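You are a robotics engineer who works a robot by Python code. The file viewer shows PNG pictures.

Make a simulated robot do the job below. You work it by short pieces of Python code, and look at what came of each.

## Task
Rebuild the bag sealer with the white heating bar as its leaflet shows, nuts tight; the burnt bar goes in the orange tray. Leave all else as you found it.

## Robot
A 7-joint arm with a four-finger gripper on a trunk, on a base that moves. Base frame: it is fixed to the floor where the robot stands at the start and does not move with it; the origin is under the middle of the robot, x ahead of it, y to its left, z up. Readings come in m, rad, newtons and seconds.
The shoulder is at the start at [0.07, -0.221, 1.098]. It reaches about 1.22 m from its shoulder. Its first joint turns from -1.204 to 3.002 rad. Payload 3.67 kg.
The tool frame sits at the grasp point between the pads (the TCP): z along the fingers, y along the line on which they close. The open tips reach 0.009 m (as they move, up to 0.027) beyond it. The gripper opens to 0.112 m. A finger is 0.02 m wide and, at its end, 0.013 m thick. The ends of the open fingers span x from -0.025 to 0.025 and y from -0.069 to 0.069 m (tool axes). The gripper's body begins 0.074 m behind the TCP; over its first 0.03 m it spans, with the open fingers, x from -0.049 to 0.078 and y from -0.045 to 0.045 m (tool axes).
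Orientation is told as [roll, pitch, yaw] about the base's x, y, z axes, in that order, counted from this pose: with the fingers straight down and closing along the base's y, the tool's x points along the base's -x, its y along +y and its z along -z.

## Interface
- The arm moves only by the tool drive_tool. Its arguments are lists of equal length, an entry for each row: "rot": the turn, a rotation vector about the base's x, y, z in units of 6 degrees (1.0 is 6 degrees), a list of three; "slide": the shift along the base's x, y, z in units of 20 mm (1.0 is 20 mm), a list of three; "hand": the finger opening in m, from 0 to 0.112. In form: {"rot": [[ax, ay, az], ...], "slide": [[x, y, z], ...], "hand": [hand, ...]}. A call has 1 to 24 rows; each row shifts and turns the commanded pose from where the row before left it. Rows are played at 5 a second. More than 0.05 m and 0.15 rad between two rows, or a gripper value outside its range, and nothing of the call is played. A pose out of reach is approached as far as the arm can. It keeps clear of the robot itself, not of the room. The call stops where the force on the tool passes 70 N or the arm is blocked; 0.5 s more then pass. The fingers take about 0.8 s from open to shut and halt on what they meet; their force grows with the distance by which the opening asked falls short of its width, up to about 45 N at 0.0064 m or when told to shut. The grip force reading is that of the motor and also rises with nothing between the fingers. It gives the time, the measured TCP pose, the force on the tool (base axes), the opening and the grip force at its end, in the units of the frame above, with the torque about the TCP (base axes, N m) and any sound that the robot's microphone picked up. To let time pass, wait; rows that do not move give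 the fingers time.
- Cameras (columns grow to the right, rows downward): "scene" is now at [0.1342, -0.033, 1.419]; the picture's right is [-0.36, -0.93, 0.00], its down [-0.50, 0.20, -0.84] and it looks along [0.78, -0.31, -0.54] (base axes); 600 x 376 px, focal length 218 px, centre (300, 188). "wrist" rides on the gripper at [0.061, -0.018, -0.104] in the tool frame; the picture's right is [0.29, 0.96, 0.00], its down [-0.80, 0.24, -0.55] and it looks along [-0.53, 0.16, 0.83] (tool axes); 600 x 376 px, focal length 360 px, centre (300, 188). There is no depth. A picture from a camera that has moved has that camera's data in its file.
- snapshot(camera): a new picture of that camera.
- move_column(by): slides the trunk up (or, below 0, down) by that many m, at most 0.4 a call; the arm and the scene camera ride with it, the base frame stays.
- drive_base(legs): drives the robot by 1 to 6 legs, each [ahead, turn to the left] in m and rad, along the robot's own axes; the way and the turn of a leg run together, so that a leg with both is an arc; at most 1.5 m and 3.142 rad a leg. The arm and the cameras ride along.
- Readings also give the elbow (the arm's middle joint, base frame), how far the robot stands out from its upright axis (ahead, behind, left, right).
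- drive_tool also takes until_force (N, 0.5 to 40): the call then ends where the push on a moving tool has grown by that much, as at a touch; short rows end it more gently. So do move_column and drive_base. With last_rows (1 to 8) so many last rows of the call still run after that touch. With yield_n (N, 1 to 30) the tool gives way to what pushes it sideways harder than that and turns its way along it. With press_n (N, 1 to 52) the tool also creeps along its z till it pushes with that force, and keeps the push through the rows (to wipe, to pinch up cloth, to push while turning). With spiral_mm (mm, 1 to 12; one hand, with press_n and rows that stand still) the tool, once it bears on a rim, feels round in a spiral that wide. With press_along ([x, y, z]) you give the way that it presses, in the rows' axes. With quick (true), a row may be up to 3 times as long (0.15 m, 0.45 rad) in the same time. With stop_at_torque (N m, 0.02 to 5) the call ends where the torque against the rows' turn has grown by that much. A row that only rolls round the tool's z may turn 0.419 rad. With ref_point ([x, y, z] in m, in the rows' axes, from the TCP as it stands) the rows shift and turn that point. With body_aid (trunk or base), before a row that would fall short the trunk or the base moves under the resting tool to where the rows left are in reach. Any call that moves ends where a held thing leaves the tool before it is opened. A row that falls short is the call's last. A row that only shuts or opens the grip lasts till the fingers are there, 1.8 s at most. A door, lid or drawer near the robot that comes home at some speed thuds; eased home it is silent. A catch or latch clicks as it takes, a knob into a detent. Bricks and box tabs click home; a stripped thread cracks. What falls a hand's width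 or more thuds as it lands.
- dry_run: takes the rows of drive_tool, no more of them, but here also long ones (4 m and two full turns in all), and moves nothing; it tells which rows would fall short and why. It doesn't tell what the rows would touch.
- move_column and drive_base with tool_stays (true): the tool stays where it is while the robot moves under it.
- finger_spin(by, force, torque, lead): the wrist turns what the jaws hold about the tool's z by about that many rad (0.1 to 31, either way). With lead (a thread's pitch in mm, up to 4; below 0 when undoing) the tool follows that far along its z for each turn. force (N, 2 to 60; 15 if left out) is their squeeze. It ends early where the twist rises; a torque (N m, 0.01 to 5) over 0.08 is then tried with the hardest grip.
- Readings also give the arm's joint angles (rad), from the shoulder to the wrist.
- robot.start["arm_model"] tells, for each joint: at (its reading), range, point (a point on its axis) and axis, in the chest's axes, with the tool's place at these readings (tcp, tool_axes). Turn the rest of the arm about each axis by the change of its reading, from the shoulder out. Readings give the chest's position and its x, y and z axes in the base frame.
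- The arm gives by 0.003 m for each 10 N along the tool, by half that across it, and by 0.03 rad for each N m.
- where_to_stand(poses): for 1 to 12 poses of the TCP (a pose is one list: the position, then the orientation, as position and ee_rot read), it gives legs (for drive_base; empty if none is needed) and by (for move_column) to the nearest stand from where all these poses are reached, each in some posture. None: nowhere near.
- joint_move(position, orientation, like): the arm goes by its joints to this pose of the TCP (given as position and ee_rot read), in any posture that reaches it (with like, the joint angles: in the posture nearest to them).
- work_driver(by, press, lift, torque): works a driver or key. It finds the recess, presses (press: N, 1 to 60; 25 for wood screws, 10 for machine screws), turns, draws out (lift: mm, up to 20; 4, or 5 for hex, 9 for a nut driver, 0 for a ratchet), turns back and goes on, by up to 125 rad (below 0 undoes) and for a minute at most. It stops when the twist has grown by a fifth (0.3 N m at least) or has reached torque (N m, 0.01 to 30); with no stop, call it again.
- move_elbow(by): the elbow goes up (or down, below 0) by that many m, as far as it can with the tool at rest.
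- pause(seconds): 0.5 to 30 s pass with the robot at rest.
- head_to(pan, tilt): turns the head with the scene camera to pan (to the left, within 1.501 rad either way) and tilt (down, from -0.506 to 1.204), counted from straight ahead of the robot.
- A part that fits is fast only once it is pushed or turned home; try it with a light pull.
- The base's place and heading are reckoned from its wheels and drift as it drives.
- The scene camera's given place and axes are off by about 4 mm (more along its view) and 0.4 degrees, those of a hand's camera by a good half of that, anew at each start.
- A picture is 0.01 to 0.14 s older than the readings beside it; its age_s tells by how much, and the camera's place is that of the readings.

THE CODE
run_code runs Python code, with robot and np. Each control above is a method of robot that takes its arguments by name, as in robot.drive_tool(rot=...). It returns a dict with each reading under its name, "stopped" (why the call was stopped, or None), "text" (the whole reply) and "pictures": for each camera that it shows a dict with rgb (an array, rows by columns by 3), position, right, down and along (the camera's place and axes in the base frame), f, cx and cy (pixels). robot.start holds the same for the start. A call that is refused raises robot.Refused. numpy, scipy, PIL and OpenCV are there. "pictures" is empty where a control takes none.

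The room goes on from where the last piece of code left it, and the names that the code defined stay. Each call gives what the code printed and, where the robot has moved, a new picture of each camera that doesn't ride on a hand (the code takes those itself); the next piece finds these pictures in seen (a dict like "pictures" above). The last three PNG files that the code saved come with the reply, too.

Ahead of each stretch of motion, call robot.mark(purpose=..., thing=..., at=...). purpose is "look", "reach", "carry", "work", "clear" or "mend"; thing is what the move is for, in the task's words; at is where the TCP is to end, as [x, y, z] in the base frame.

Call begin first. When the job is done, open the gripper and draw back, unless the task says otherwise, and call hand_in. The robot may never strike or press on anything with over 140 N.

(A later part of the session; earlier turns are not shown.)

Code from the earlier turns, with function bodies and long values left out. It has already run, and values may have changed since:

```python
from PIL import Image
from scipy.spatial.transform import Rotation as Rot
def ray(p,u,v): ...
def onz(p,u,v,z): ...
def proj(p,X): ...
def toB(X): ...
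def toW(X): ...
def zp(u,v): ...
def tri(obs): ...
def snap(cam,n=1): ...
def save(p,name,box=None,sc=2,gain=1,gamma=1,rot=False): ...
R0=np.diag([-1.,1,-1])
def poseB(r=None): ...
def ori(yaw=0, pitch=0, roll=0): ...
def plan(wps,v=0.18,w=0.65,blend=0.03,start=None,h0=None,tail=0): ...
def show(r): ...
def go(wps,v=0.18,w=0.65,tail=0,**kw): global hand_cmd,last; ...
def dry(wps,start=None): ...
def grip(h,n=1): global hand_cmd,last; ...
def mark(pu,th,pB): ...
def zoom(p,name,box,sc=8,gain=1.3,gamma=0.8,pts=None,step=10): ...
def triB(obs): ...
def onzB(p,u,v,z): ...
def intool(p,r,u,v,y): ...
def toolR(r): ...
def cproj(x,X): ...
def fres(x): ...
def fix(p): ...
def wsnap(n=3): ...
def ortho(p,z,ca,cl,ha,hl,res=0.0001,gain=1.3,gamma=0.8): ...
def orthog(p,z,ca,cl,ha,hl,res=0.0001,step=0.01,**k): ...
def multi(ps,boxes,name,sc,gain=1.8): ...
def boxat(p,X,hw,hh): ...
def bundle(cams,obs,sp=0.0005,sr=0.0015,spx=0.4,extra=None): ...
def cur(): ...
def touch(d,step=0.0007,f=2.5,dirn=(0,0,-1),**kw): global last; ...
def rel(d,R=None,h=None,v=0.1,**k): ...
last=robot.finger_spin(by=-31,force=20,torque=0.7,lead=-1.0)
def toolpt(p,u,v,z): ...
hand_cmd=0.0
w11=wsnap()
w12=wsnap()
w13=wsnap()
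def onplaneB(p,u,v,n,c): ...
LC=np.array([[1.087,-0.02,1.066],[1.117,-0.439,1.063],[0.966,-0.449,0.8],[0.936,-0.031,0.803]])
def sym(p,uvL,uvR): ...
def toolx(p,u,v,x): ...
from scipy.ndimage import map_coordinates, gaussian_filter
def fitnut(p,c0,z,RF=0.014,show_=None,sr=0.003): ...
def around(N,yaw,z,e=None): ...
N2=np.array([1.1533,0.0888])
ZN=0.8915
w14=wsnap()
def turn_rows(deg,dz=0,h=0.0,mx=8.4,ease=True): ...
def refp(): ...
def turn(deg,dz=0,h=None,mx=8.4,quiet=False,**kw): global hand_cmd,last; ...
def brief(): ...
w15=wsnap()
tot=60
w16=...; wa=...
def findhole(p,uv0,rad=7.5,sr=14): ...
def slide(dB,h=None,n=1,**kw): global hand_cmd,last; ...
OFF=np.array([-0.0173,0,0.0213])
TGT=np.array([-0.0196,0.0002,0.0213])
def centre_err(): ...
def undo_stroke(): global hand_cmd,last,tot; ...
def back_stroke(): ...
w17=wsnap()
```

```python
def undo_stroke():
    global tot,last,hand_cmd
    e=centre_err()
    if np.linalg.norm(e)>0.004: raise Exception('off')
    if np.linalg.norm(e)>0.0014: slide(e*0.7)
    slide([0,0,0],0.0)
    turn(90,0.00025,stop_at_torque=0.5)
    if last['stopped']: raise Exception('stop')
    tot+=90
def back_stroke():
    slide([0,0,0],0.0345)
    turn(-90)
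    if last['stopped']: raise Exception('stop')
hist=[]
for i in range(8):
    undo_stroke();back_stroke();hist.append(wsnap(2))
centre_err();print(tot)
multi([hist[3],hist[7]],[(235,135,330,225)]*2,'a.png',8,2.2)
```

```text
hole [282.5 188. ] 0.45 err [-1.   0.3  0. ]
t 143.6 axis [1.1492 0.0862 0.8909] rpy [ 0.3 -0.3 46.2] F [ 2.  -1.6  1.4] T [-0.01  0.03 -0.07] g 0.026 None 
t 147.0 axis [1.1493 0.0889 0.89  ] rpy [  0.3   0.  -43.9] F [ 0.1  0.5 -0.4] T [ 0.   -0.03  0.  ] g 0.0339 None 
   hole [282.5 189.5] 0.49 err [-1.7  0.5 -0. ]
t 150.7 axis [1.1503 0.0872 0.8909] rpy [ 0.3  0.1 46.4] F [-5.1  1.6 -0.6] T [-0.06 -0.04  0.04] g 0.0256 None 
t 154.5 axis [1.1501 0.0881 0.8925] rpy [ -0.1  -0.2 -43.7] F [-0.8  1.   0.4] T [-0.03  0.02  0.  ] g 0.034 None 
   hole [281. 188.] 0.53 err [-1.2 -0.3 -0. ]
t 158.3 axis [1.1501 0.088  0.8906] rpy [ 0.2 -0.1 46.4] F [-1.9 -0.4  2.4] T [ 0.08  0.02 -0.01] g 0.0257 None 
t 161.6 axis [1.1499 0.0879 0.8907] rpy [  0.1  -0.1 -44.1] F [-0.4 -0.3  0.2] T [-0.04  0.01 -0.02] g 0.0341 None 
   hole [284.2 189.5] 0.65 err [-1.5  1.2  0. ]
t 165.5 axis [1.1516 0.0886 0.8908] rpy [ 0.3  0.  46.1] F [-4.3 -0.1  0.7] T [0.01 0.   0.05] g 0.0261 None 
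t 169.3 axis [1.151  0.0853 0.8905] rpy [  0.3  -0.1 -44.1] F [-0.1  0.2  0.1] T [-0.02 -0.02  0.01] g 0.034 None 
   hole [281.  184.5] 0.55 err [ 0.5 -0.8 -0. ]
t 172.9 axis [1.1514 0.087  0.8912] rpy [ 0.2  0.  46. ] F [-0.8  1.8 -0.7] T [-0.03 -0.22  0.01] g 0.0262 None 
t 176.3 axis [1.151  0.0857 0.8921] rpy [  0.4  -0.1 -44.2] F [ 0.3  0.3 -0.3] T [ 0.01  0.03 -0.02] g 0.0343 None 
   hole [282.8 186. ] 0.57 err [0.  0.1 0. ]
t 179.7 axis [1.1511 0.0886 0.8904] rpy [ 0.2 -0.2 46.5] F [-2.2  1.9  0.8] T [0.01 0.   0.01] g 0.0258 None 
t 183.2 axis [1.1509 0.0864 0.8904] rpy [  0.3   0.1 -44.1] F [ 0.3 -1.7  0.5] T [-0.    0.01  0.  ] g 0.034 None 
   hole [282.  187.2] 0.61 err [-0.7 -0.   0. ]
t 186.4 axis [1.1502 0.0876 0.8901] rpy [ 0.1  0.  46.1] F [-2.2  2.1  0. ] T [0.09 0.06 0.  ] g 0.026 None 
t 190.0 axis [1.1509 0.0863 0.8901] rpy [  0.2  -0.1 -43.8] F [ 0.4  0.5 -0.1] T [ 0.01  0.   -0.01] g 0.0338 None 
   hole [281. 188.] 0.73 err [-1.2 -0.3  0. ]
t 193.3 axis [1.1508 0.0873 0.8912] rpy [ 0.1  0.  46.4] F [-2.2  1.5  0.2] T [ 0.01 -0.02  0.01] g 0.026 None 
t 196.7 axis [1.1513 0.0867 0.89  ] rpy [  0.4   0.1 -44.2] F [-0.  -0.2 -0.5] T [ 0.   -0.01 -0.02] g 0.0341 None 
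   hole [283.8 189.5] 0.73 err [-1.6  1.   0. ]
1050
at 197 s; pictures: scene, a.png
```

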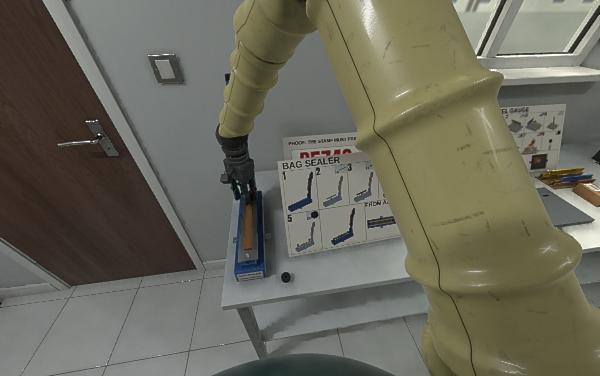

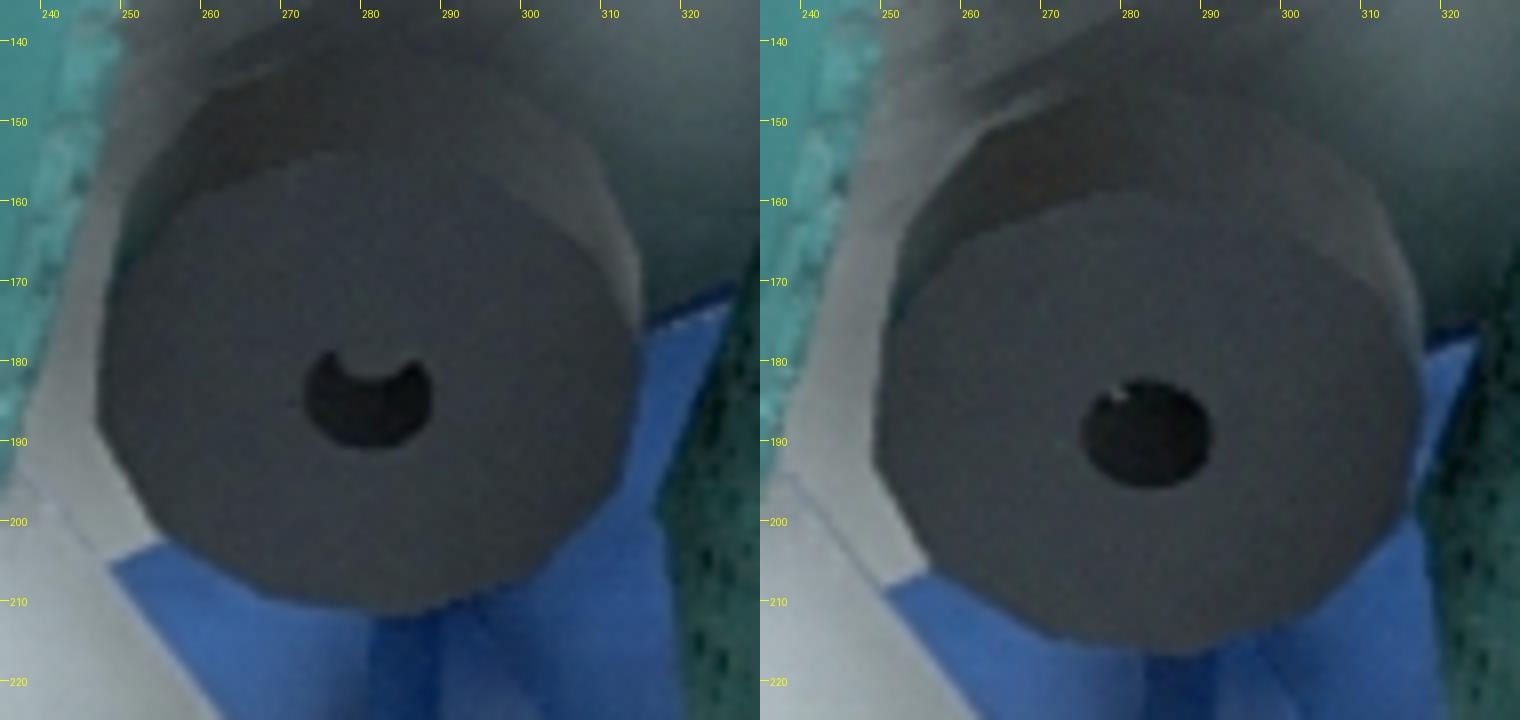

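```python
def centre_err():
    p=wsnap(1);uv,sc=findhole(p,(282,188),7.7);zt=(p['tcp'][2]+poseB()[0][2])/2-(ZN+0.0015*tot/360);e=toolpt(p,*uv,zt)-TGT;e[2]=0;print('   hole',np.round(uv,1),sc,'err',(e*1000).round(1),round(zt,4));return p['R']@e*[1,1,0]
undo_stroke();back_stroke();undo_stroke();back_stroke()
for i in range(4):
    undo_stroke()
    touch(0.003,step=0.001,f=4,dirn=(0,0,1))
    print('tot',tot)
    if not last['stopped'] and last['force'][2]>-3: break
    back_stroke()
w18=wsnap()
zoom(w18,'a.png',(180,90,400,260),5,2.0)
```

```text
hole [283.5 189.5] 0.73 err [1.8 0.1 0. ] 0.0161
t 200.6 axis [1.1493 0.0855 0.8905] rpy [ 0.2  0.1 46.2] F [-2.4 -5.  -0.7] T [-0.19  0.21 -0.05] g 0.0264 None 
t 204.3 axis [1.1489 0.0887 0.8906] rpy [  0.4  -0.2 -44.1] F [-0.8  0.2  1. ] T [-0.02  0.02  0.04] g 0.035 None 
   hole [279.8 191.8] 0.75 err [ 0.2 -1.   0. ] 0.0163
t 207.7 axis [1.1491 0.0858 0.8905] rpy [ 0.3  0.  46.1] F [-2.1 -7.   0.7] T [-0.03  0.01 -0.08] g 0.0262 None 
t 212.1 axis [1.1496 0.0863 0.8918] rpy [  0.2  -0.1 -44. ] F [-0.1 -0.4 -0.8] T [-0.    0.05  0.03] g 0.0342 None 
   hole [282.2 191. ] 0.77 err [ 0.9 -0.1  0. ] 0.0162
t 215.4 axis [1.15   0.0859 0.8909] rpy [-0.1 -0.1 45.8] F [-0.3 -6.   3. ] T [ 0.16 -0.03 -0.11] g 0.0259 None 
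t 216.6 pB [1.138  0.0734 0.9123] rpy [ 0.06 -0.17 45.95] F [-2.2 -4.2 -0.5] T [-0.01  0.03 -0.04] grip 0.0259 45.1 stop stopped in row 3: the force on the tool changed by as much as was asked; the commanded pose now lies on the row's line, as far along as the tool got
  q [2.306, 0.058, 0.651, 1.71, -0.686, -0.857, 0.138] elbow [ 0.9  -0.22  1.43] {"joints allow a turn about the tool's z of": [1.92, -3.491], 'stopped in row 3': "the force on the tool changed by as much as was asked; the commanded pose now lies on the row's line, as far along as the tool got"}
tot 1320
t 219.8 axis [1.1506 0.089  0.8924] rpy [  0.2   0.1 -43.8] F [ 0.7 -0.1 -0.8] T [ 0.01 -0.02  0.06] g 0.0339 None 
   hole [279.  190.5] 0.78 err [ 0.4 -1.4  0. ] 0.0167
t 223.8 axis [1.1504 0.0862 0.8919] rpy [ 0.1 -0.1 46.2] F [ 1.2 -5.   0.1] T [-0.06 -0.18 -0.08] g 0.0259 None 
t 225.2 pB [1.1385 0.0738 0.9133] rpy [ 0.06  0.17 46.24] F [ 1.7 -3.9 -0.1] T [-0.    0.03 -0.05] grip 0.0259 45.1 stop stopped in row 3: the force on the tool changed by as much as was asked; the commanded pose now lies on the row's line, as far along as the tool got
  q [2.306, 0.056, 0.653, 1.709, -0.688, -0.864, 0.133] elbow [ 0.89 -0.22  1.43] {"joints allow a turn about the tool's z of": [1.92, -3.491], 'stopped in row 3': "the force on the tool changed by as much as was asked; the commanded pose now lies on the row's line, as far along as the tool got"}
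tot 1410
t 229.0 axis [1.1485 0.0875 0.8926] rpy [  0.2  -0.2 -44.1] F [-0.7  0.   0.6] T [-0.01 -0.   -0.01] g 0.0339 None 
   hole [283.2 191.8] 0.83 err [0.6 0.3 0. ] 0.0162
t 232.3 axis [1.1498 0.0851 0.8923] rpy [ 0.2 -0.1 46.1] F [ 1.7 -2.1  0.8] T [-0.02 -0.12 -0.05] g 0.026 None 
t 233.2 pB [1.1378 0.0752 0.9158] rpy [ 0.17  0.   46.01] F [-0.4 -2.6 -1.3] T [-0.12  0.02 -0.07] grip 0.026 44.9 stop None
  q [2.313, 0.054, 0.649, 1.71, -0.675, -0.86, 0.133] elbow [ 0.9  -0.22  1.43] {"joints allow a turn about the tool's z of": [1.92, -3.491]}
tot 1500
at 233 s; pictures: scene, a.png
```

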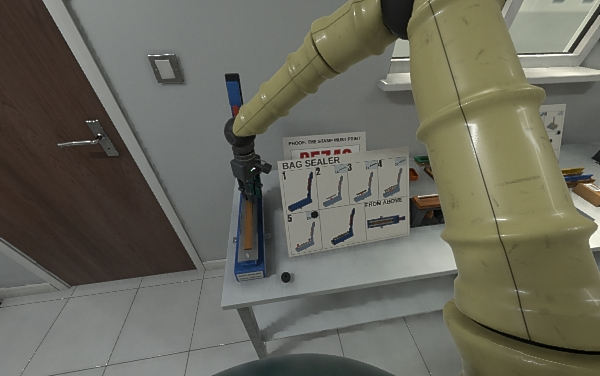

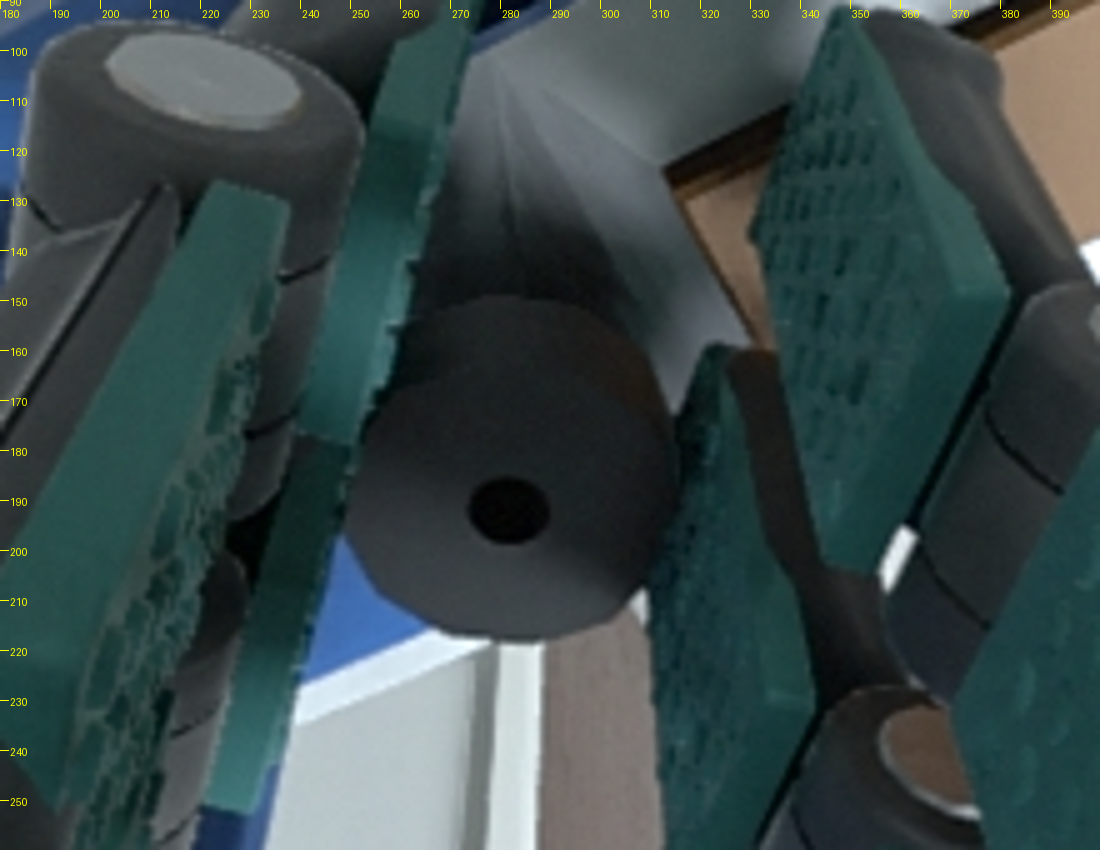

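```python
PK2=np.array([0.875,-0.075]);T2=around(PK2,46,0.83,0.019)
mark('carry','rear nut',T2)
touch(0.012,step=0.003,f=6,dirn=(0,0,1))
if not last['stopped']:
    go([([1.11,0.082,0.95],46),([0.92,0.07,0.95],46),([T2[0]+0.005,T2[1]+0.02,0.925],46),([*T2[:2],0.88],46),([*T2[:2],0.835],46,None,0.08)])
    touch(0.009,step=0.001)
    w19=wsnap();print(w19['tcp'])
    zoom(w19,'a.png',(0,0,600,376),2,step=50)
```

```text
t 234.5 pB [1.1365 0.0751 0.9286] rpy [ 0.29 -0.06 46.01] F [ 0.  -0.8 -0.5] T [-0.01 -0.03  0.04] grip 0.026 44.8 stop None
  q [2.327, 0.061, 0.658, 1.709, -0.667, -0.874, 0.127] elbow [ 0.88 -0.22  1.44] {"joints allow a turn about the tool's z of": [1.92, -3.491]}
t 238.2 pB [ 0.8627 -0.0897  0.8338] rpy [ 0.29 -0.17 46.01] F [ 0.3 -0.3  0.2] T [-0.03 -0.    0.01] grip 0.026 44.2 stop None
  q [2.58, -0.01, 0.346, 2.478, -0.935, -0.211, 0.433] elbow [ 0.79 -0.2   1.52] {"joints allow a turn about the tool's z of": [3.316, -3.84]}
t 239.7 pB [ 0.8613 -0.0898  0.8317] rpy [ 0.29 -0.17 46.01] F [ 0.8 -0.7  2.2] T [ 0.01 -0.06  0.01] grip 0.026 45.0 stop stopped in row 5: the force on the tool changed by as much as was asked; the commanded pose now lies on the row's line, as far along as the tool got
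  q [2.576, -0.023, 0.339, 2.478, -0.937, -0.197, 0.436] elbow [ 0.79 -0.19  1.52] {"joints allow a turn about the tool's z of": [3.142, -3.84], 'stopped in row 5': "the force on the tool changed by as much as was asked; the commanded pose now lies on the row's line, as far along as the tool got"}
[ 0.86240381 -0.0888912   0.83266879]
at 240 s; pictures: scene, a.png
```

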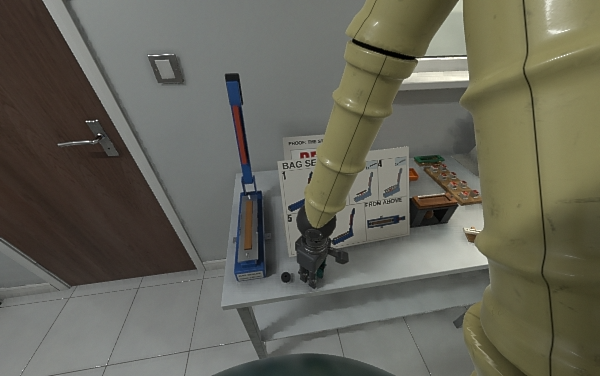

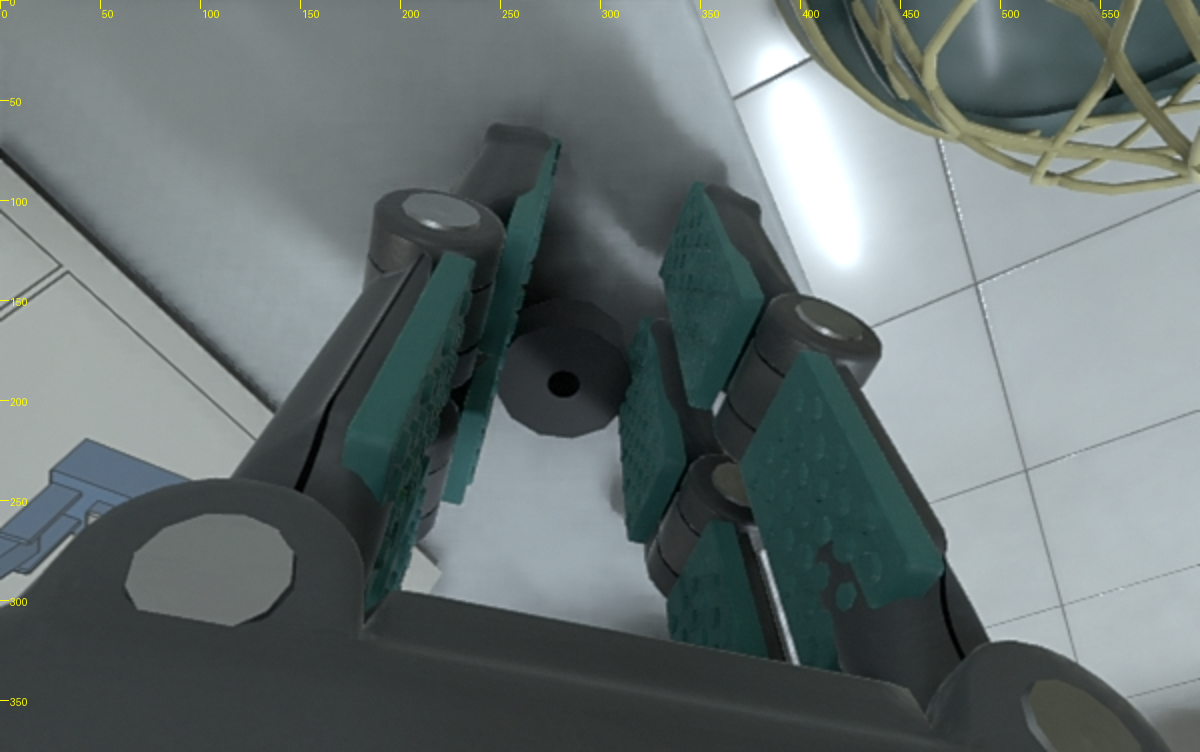

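```python
NUT2_park=(w19['tcp']+poseB()[0])/2
mark('clear','rear nut',[*T2[:2],0.88])
grip(0.036)
mark('reach','clamp frame',[1.032,0.086,0.9006])
go([([*T2[:2],0.86],46,None,0.1),([0.868,-0.06,0.94],30,0.06),([0.935,0.083,0.96],1,0.07)])
w20=wsnap()
zoom(w20,'a.png',(0,0,600,376),2.5,step=50)
Image.fromarray(orthog(w20,0.8775,1.0,0.086,0.11,0.05,0.0002)).save('b.png')
```

```text
t 240.3 pB [ 0.8613 -0.0898  0.8324] rpy [ 0.29 -0.17 46.01] F [-0.1  0.9 -0.2] T [ 0.03 -0.02  0.02] grip 0.0363 0.3 stop None
  q [2.576, -0.023, 0.34, 2.478, -0.937, -0.197, 0.436] elbow [ 0.79 -0.19  1.52] {'mean force': [-0.31, 0.35, 0.48], "joints allow a turn about the tool's z of": [3.142, -3.84]}
t 242.8 pB [0.9366 0.0852 0.9587] rpy [-0.23  0.29  0.92] F [ 0.1 -0.  -1.2] T [ 0.01 -0.02  0.01] grip 0.0704 0.0 stop None
  q [2.693, -0.087, 0.637, 2.136, -0.344, -0.627, 0.892] elbow [ 0.74 -0.15  1.56] {"joints allow a turn about the tool's z of": [1.047, -4.712]}
at 243 s; pictures: scene, a.png, b.png
```

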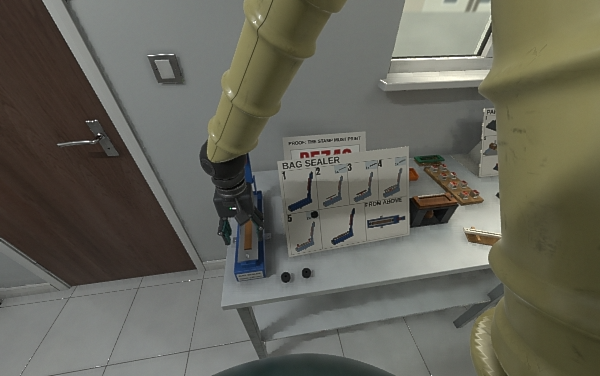

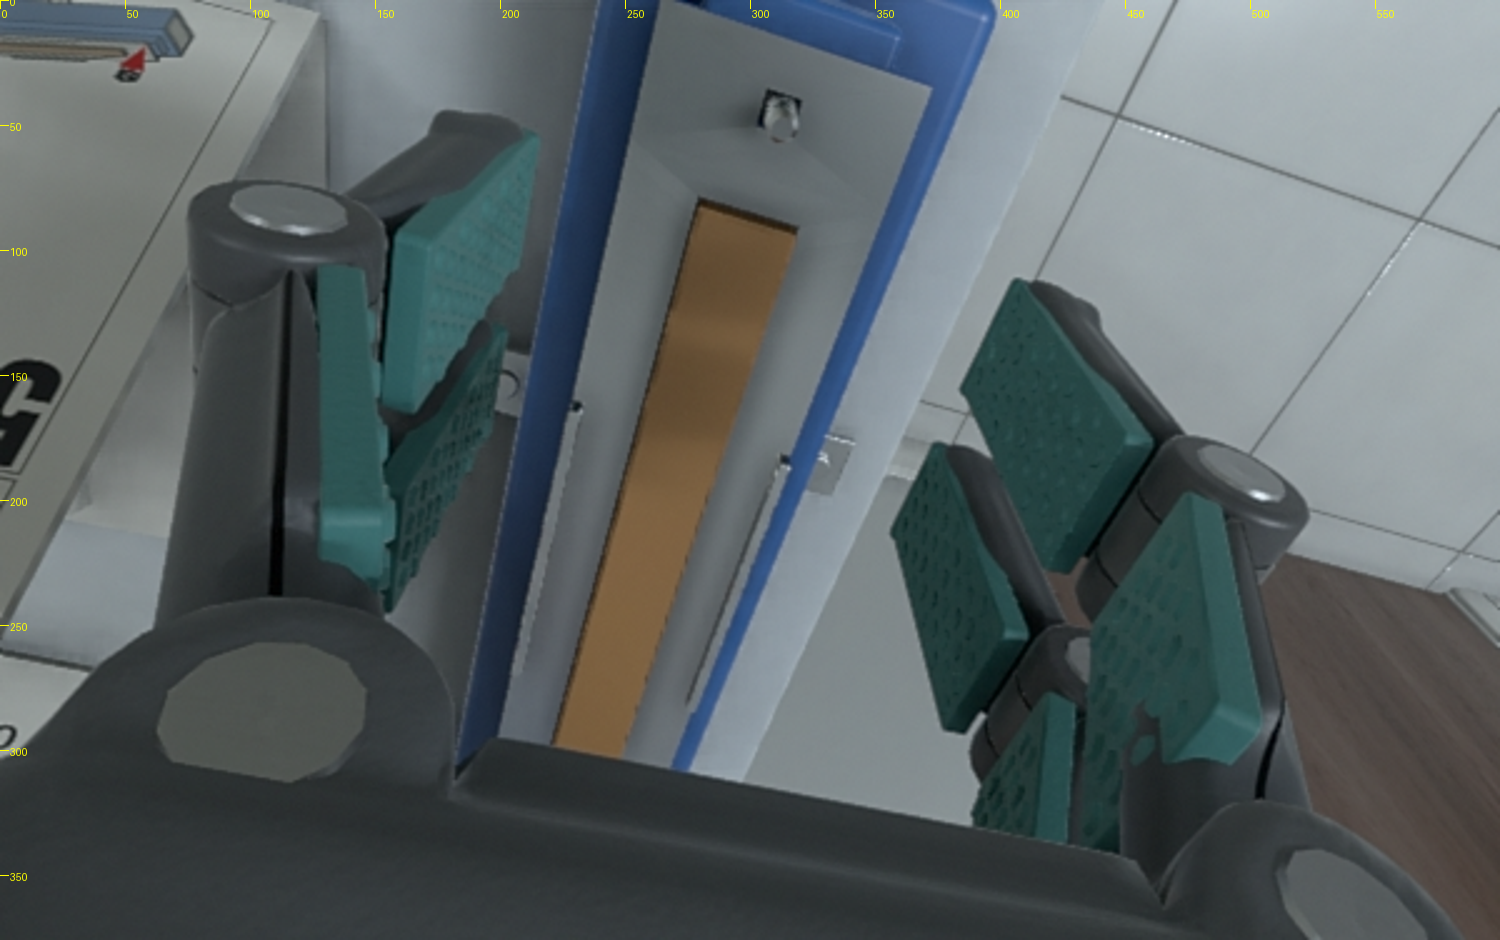

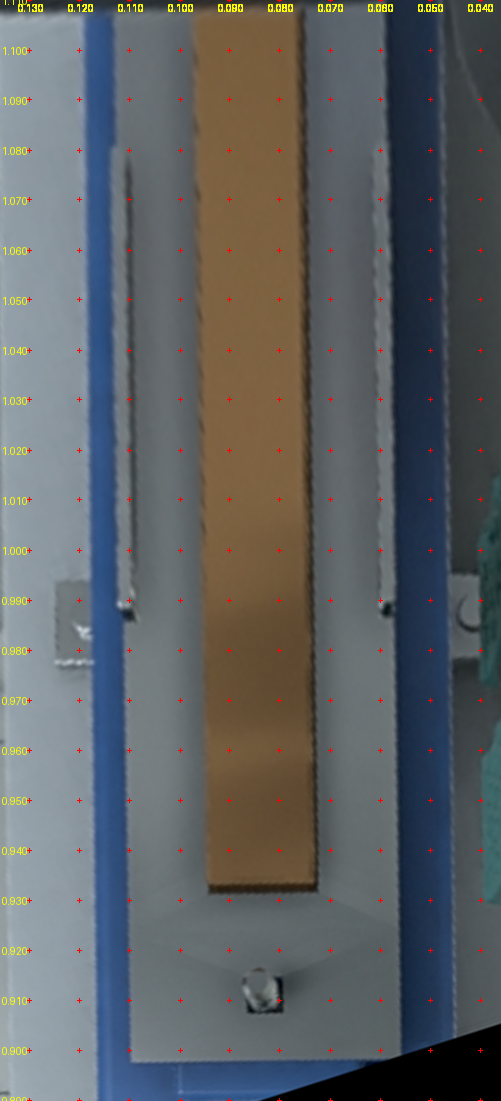

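```python
YS=0.85
def S(a,dl=0,z=0): return np.array([a,0.0832+(a-0.9115)*np.tan(np.radians(YS))+dl,z])
FG=S(1.0555,0,0.9008);FP=np.array([0.89,-0.228,0.8265])
dry([(FG,YS),(FG+[0,0,0.05],YS),([0.89,0.07,0.95],5),([0.87,-0.05,0.95],50),([*FP[:2],0.9],90),(FP,90)])
go([(FG+[-0.01,0,0.03],YS),(FG,YS,None,0.06)])
w21=wsnap();print(w21['tcp'])
zoom(w21,'a.png',(0,0,600,376),2.5,step=50)
Image.fromarray(orthog(w21,0.8775,1.09,0.086,0.08,0.05,0.00015)).save('b.png')
```

```text
every row is in reach
t 244.6 pB [1.0541 0.0843 0.9018] rpy [-0.23  0.    1.03] F [-0.4 -0.1  0.4] T [0.   0.01 0.  ] grip 0.0704 0.2 stop None
  q [2.482, -0.115, 0.529, 1.902, -0.4, -0.649, 0.808] elbow [ 0.83 -0.13  1.49] {"joints allow a turn about the tool's z of": [0.698, -4.363]}
[1.05354494 0.08337274 0.90259611]
at 245 s; pictures: scene, a.png, b.png
```

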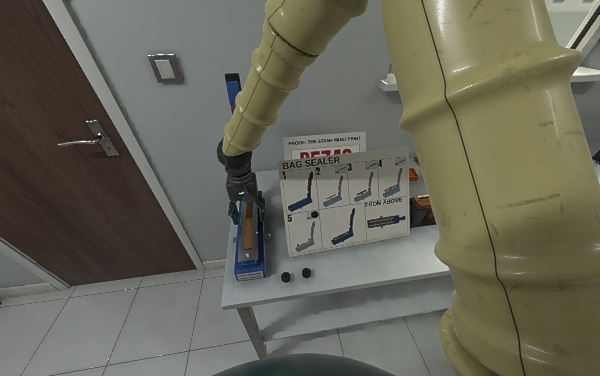

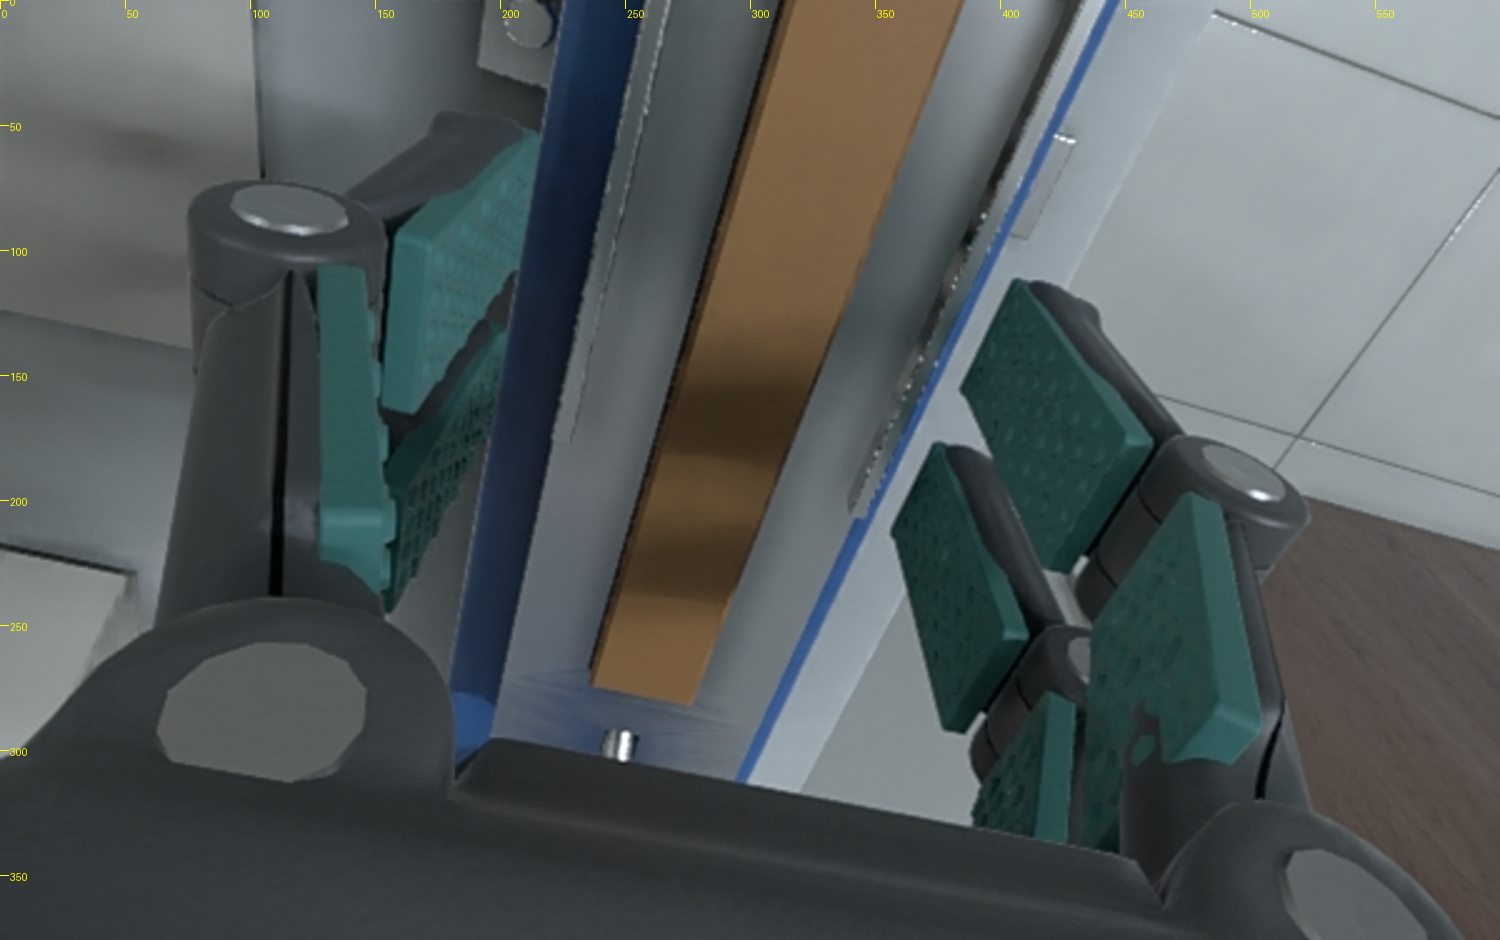

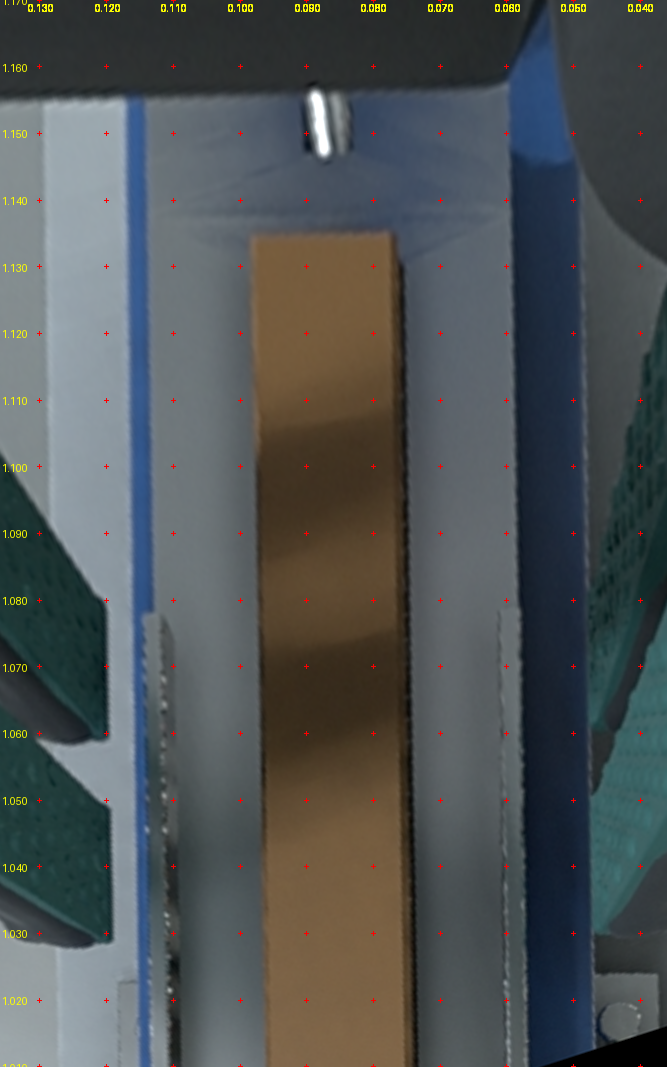

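```python
slide([0,0.0018,-0.0008],0.062)
grip(0.0)
wF0=wsnap();rF0=last;print(wF0['tcp'])
mark('carry','clamp frame',FP)
touch(0.018,step=0.003,f=12,dirn=(0,0,1))
wF1=wsnap();rF1=last;print(wF1['tcp'])
zoom(wF0,'a.png',(130,0,500,340),3,1.6,step=50);zoom(wF1,'b.png',(130,0,500,340),3,1.6,step=50)
save(snap('scene',3),'c.png',(200,170,330,300),8,1.5)
```

```text
t 246.4 pB [1.0553 0.0861 0.9008] rpy [-0.23 -0.06  1.03] F [-0.5  1.1 -0.2] T [0.01 0.   0.01] grip 0.0542 44.8 stop None
  q [2.482, -0.119, 0.529, 1.901, -0.4, -0.648, 0.81] elbow [ 0.83 -0.14  1.49] {'mean force': [-0.12, -0.02, 0.12], "joints allow a turn about the tool's z of": [0.698, -4.363]}
[1.05482509 0.08526069 0.90158476]
t 248.0 pB [1.0559 0.0856 0.9178] rpy [-0.23 -0.06  1.03] F [-1.3 -0.1 -1.9] T [ 0.03 -0.06 -0.02] grip 0.0542 44.6 stop None
  q [2.503, -0.105, 0.538, 1.897, -0.389, -0.675, 0.801] elbow [ 0.82 -0.14  1.49] {"joints allow a turn about the tool's z of": [0.698, -4.363]}
[1.05495339 0.08459029 0.91845318]
at 248 s; pictures: scene, a.png, b.png, c.png
```

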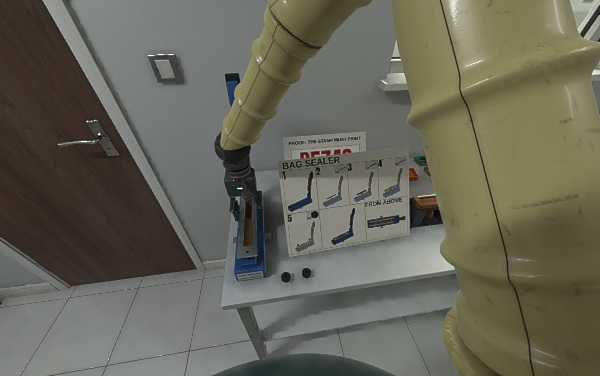

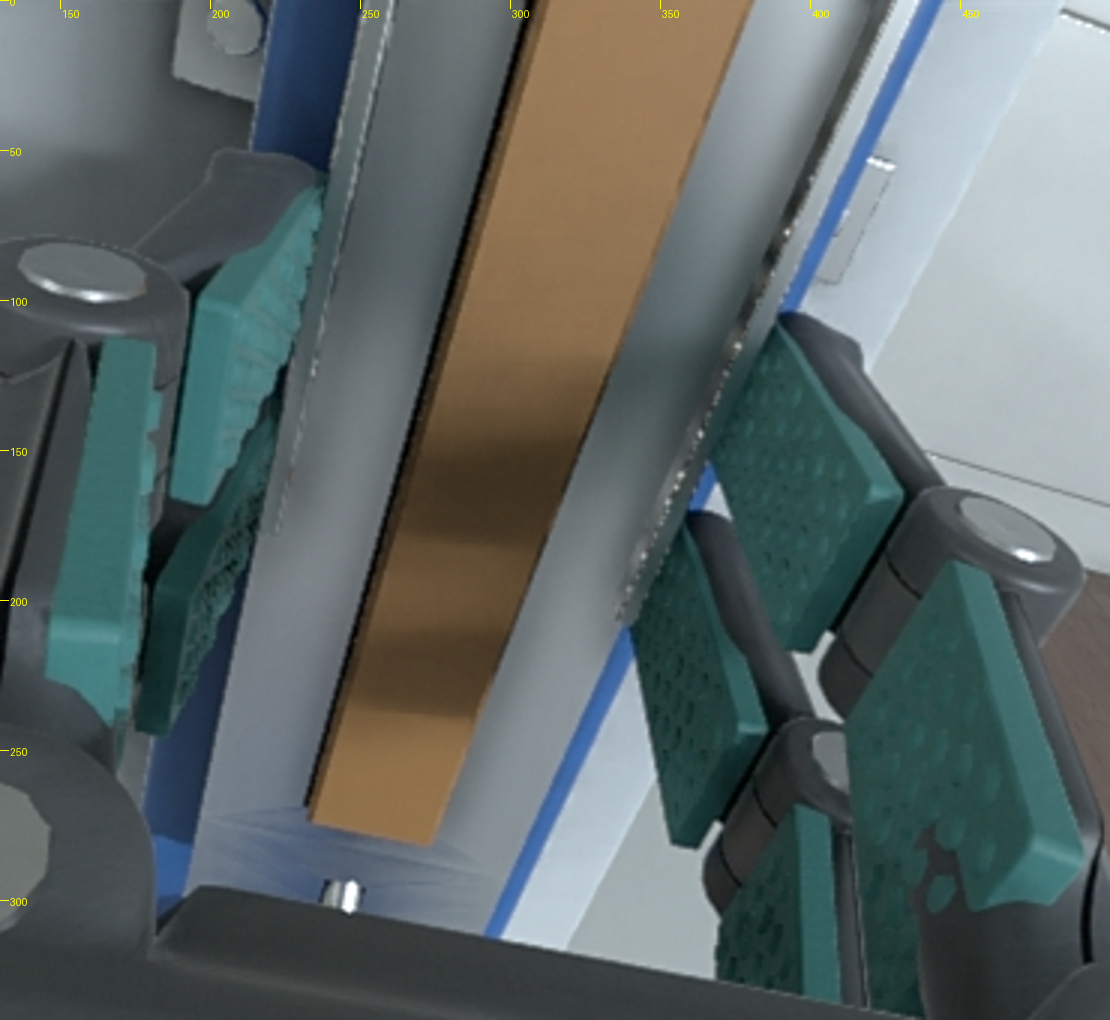

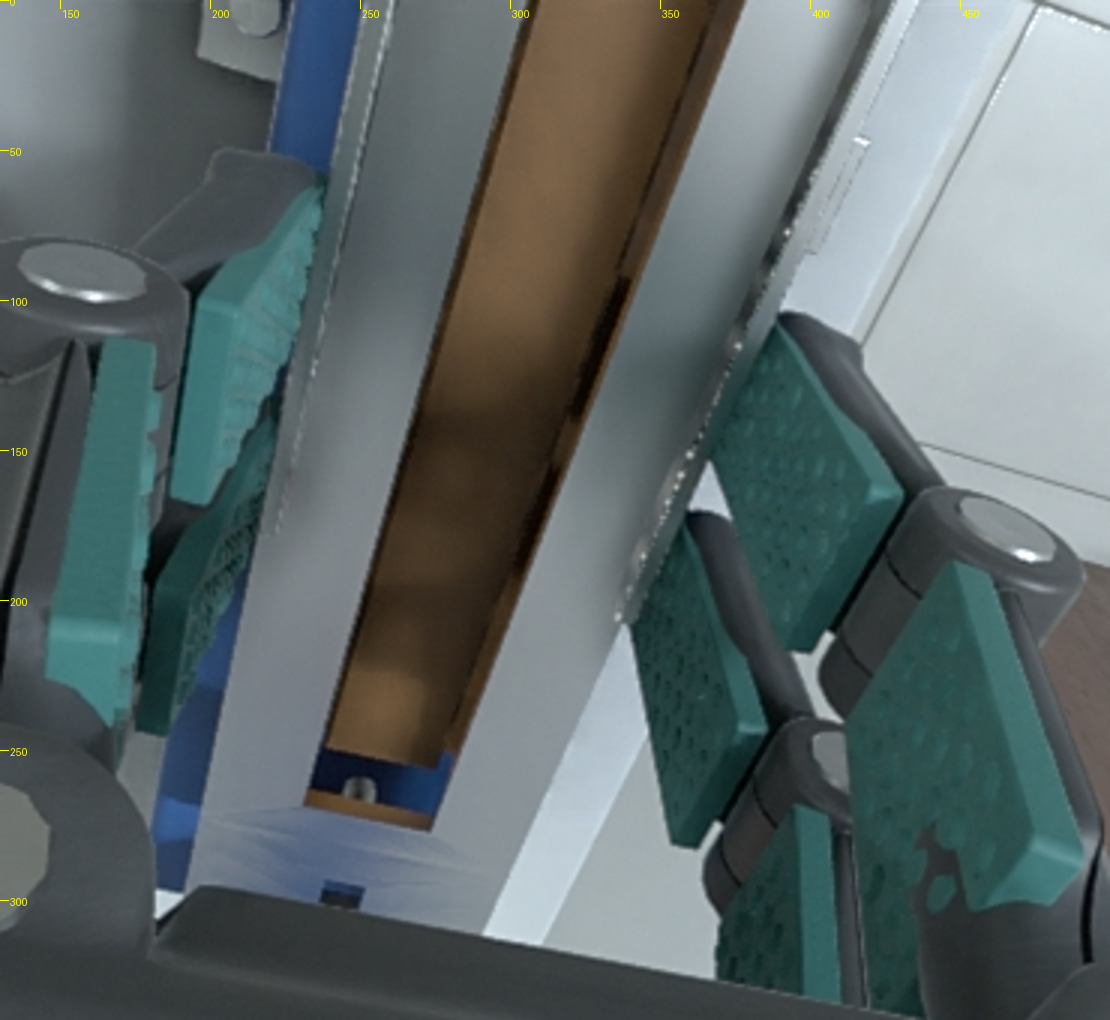

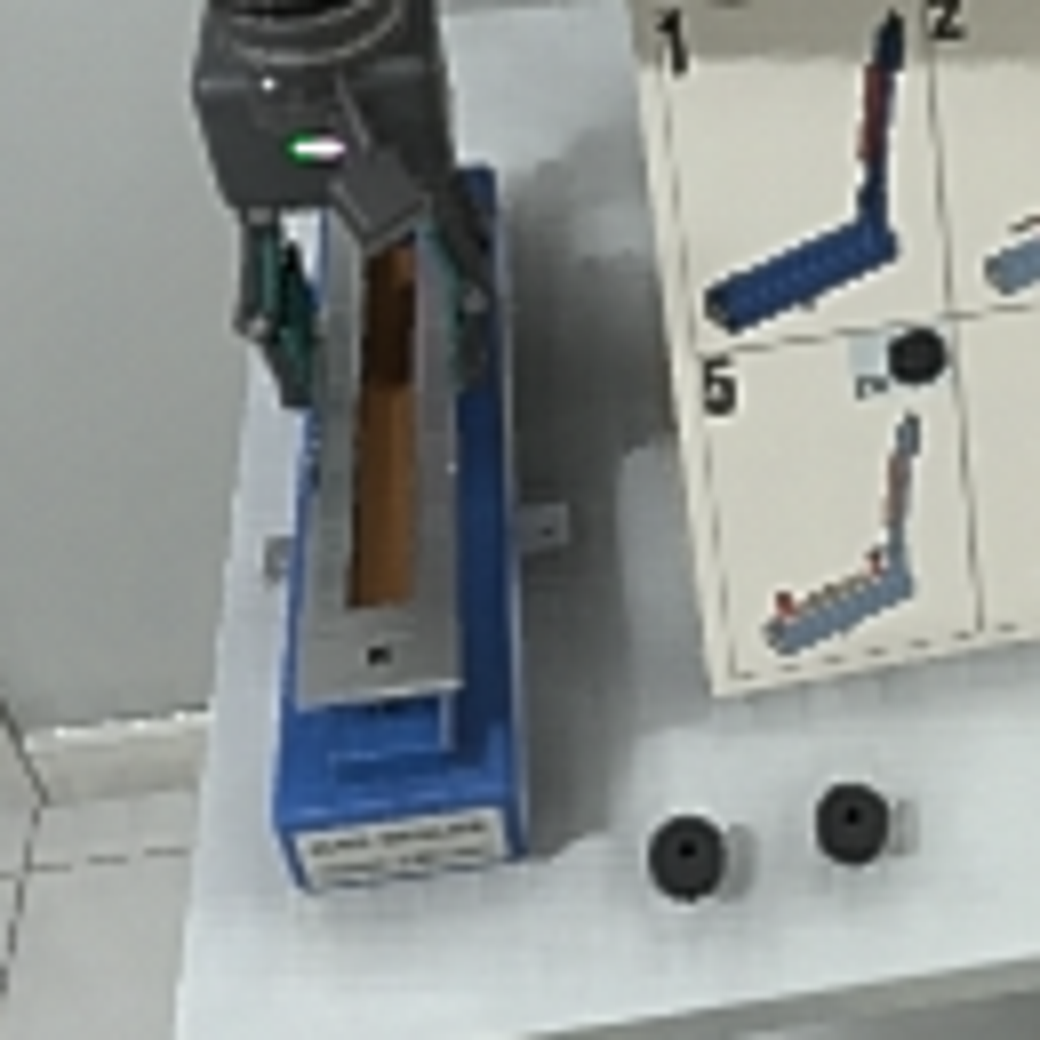

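```python
multi([w11,w12],[(360,0,600,340)]*2,'a.png',3.2,1.3)
for a,b in [((853,58),(935,370)),((1013,85),(1040,200)),((985,278),(1003,397)),((870,245),(915,405)),((1105,262),(1133,300))]:
    triB([(w11,a[0]/2,a[1]/2),(w12,b[0]/2,b[1]/2)])
print(toB(w11['position']),toB(w12['position']),toB(last['chest position']))
for uv in [(382,110),(470,260),(500,140)]:
    print([onzB(w11,*uv,z).round(2) for z in (0.9,0.8,0.6,0.4)])
for uv in [(390,5),(520,92),(590,92)]:
    print([onzB(w19,*uv,z).round(2) for z in (0.9,0.8,0.6,0.4)])
```

```text
[ 0.8638 -0.0675  0.911 ] [[-25.1, 9.7], [59.3, -12.6]]
[ 0.8055 -0.0651  0.8335] [[-23.0, 7.7], [32.3, -8.5]]
[ 0.7767 -0.0235  0.8193] [[-17.5, 2.6], [22.6, -1.8]]
[ 0.8233 -0.0347  0.8548] [[-10.9, 3.1], [15.5, -3.2]]
[0.5096 0.0218 0.5452] [[-4.8, 2.0], [5.3, -2.1]]
[ 0.8876263  -0.07563545  0.98743105] [ 0.88773493 -0.07755309  0.93813166] [0.41725232 0.00367484 1.0989    ]
[array([ 0.86, -0.05,  0.9 ]), array([ 0.82, -0.02,  0.8 ]), array([0.75, 0.04, 0.6 ]), array([0.69, 0.1 , 0.4 ])]
[array([ 0.81, -0.01,  0.9 ]), array([0.72, 0.07, 0.8 ]), array([0.53, 0.22, 0.6 ]), array([0.35, 0.37, 0.4 ])]
[array([ 0.82, -0.05,  0.9 ]), array([ 0.75, -0.02,  0.8 ]), array([0.6 , 0.03, 0.6 ]), array([0.46, 0.09, 0.4 ])]
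[array([ 0.83, -0.14,  0.9 ]), array([ 0.81, -0.12,  0.8 ]), array([ 0.78, -0.07,  0.6 ]), array([ 0.75, -0.03,  0.4 ])]
[array([ 0.82, -0.12,  0.9 ]), array([ 0.78, -0.06,  0.8 ]), array([0.7 , 0.05, 0.6 ]), array([0.62, 0.17, 0.4 ])]
[array([ 0.81, -0.12,  0.9 ]), array([ 0.75, -0.05,  0.8 ]), array([0.64, 0.08, 0.6 ]), array([0.52, 0.22, 0.4 ])]
at 248 s; pictures: a.png
```

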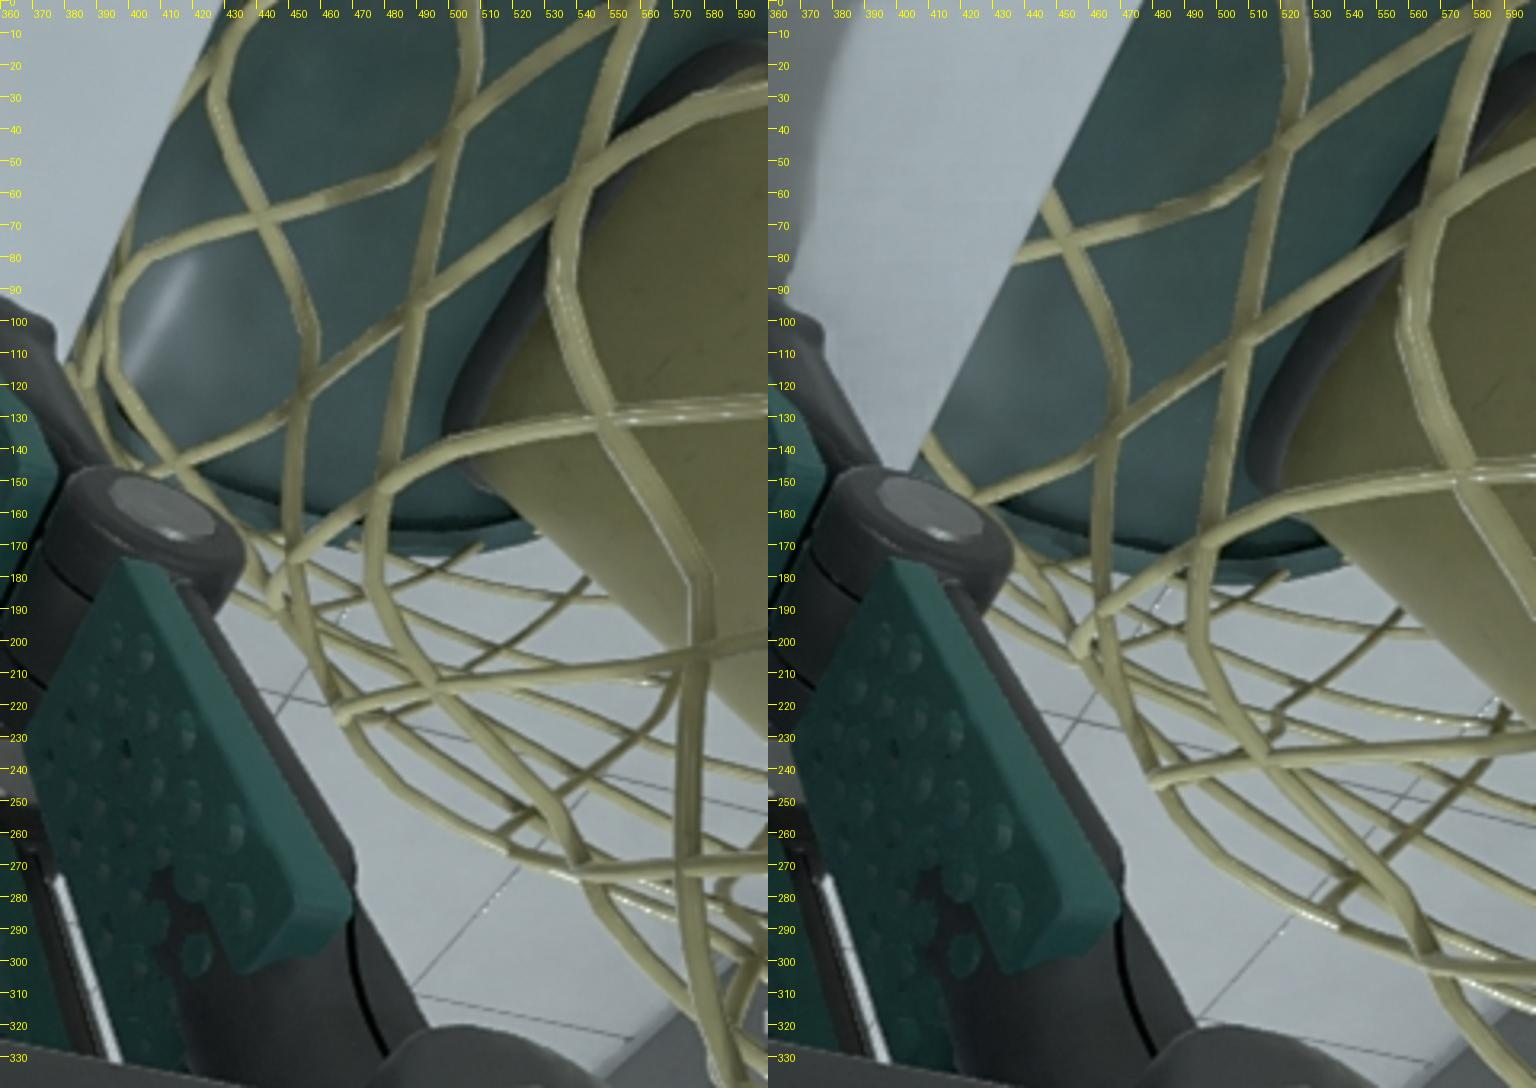

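```python
from scipy.spatial import cKDTree
def quad(C,n=60):
    u,v=np.meshgrid(np.linspace(0,1,n),np.linspace(0,1,n));u=u.ravel()[:,None];v=v.ravel()[:,None];C=np.array(C,float)
    return (1-v)*((1-u)*C[0]+u*C[1])+v*((1-u)*C[3]+u*C[2])
def boxpts(lo,hi,st=0.008):
    return np.stack(np.meshgrid(*[np.linspace(a,b,max(2,int(abs(b-a)/st)+2)) for a,b in zip(lo,hi)]),-1).reshape(-1,3)
OB=dict(leaf=np.vstack([quad(LC),quad([LC[0],LC[0],[1.087,-0.02,.8],LC[3]]),quad([LC[1],LC[1],[1.117,-0.439,.8],LC[2]])]),
 lever=quad([[1.27,0.07,1.26],[1.27,0.11,1.26],[1.185,0.11,0.9],[1.185,0.066,0.9]]),
 sealer=boxpts([0.883,0.044,0.8],[1.22,0.126,0.853]),rail=boxpts([0.89,0.063,0.85],[1.17,0.107,0.889]),
 nuts=boxpts([0.855,-0.09,0.8],[0.89,0,0.815]),
 card=quad([[1.312,-0.051,1.023],[1.345,-0.394,1.02],[1.21,-0.40,0.8],[1.18,-0.06,0.8]]),
 stamp=boxpts([1.0,-0.625,0.8],[1.09,-0.465,0.92]))
OBT={k:cKDTree(v) for k,v in OB.items()}
def handpts(w):
    tip=0.027-(0.0572-np.sqrt(0.0572**2-(w/2-0.0144)**2))
    return np.vstack([boxpts([-0.025,-w/2-0.013,tip-0.04],[0.025,w/2+0.013,tip]),boxpts([-0.026,-w/2-0.022,-0.074],[0.026,w/2+0.022,tip-0.04]),boxpts([-0.049,-0.055,-0.15],[0.035,0.055,-0.074],0.015),boxpts([0.03,-0.045,-0.14],[0.09,0.01,-0.09],0.012),boxpts([-0.05,-0.05,-0.27],[0.05,0.05,-0.15],0.02)])
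def check(wps,item=None,w=0.04,start=None,**k):
    rows=plan(wps,start=start,**k);p,R=start or poseB();p=np.array(p,float);out={}
    HP=handpts(w)
    for i,(ro,sl) in enumerate(zip(rows['rot'],rows['slide'])):
        p=p+toB(sl)*0.02;R=Rot.from_rotvec(toB(ro)*np.radians(6)).as_matrix()@R
        for nm,Pn in (('hand',HP),('item',item)):
            if Pn is None: continue
            X=p+Pn@(R@R0).T
            for o,t in OBT.items():
                d=t.query(X,distance_upper_bound=0.06)[0].min()
                if d<out.get((nm,o),(0.06,))[0]: out[(nm,o)]=(round(float(d),3),i)
    print(len(rows['rot']),'rows',out)
FRAME=boxpts([-0.11,-0.027,0.019],[0.158,0.027,0.027])
path=[([1.04,0.087,0.935],YS),([0.90,0.085,0.937],8),([0.865,0.0,0.937],45),([0.875,-0.16,0.925],82),([*FP[:2],0.89],90),([*FP[:2],0.86],90),([*FP[:2],0.8325],90,None,0.07)]
check(path,FRAME,0.054)
```

```text
21 rows {('hand', 'leaf'): (0.019, 20), ('hand', 'sealer'): (0.047, 0), ('hand', 'rail'): (0.011, 0), ('item', 'lever'): (0.028, 0), ('item', 'sealer'): (0.046, 0), ('item', 'rail'): (0.01, 0), ('item', 'leaf'): (0.025, 20), ('item', 'nuts'): (0.028, 19)}
at 248 s; pictures: none, as the robot has not moved
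```

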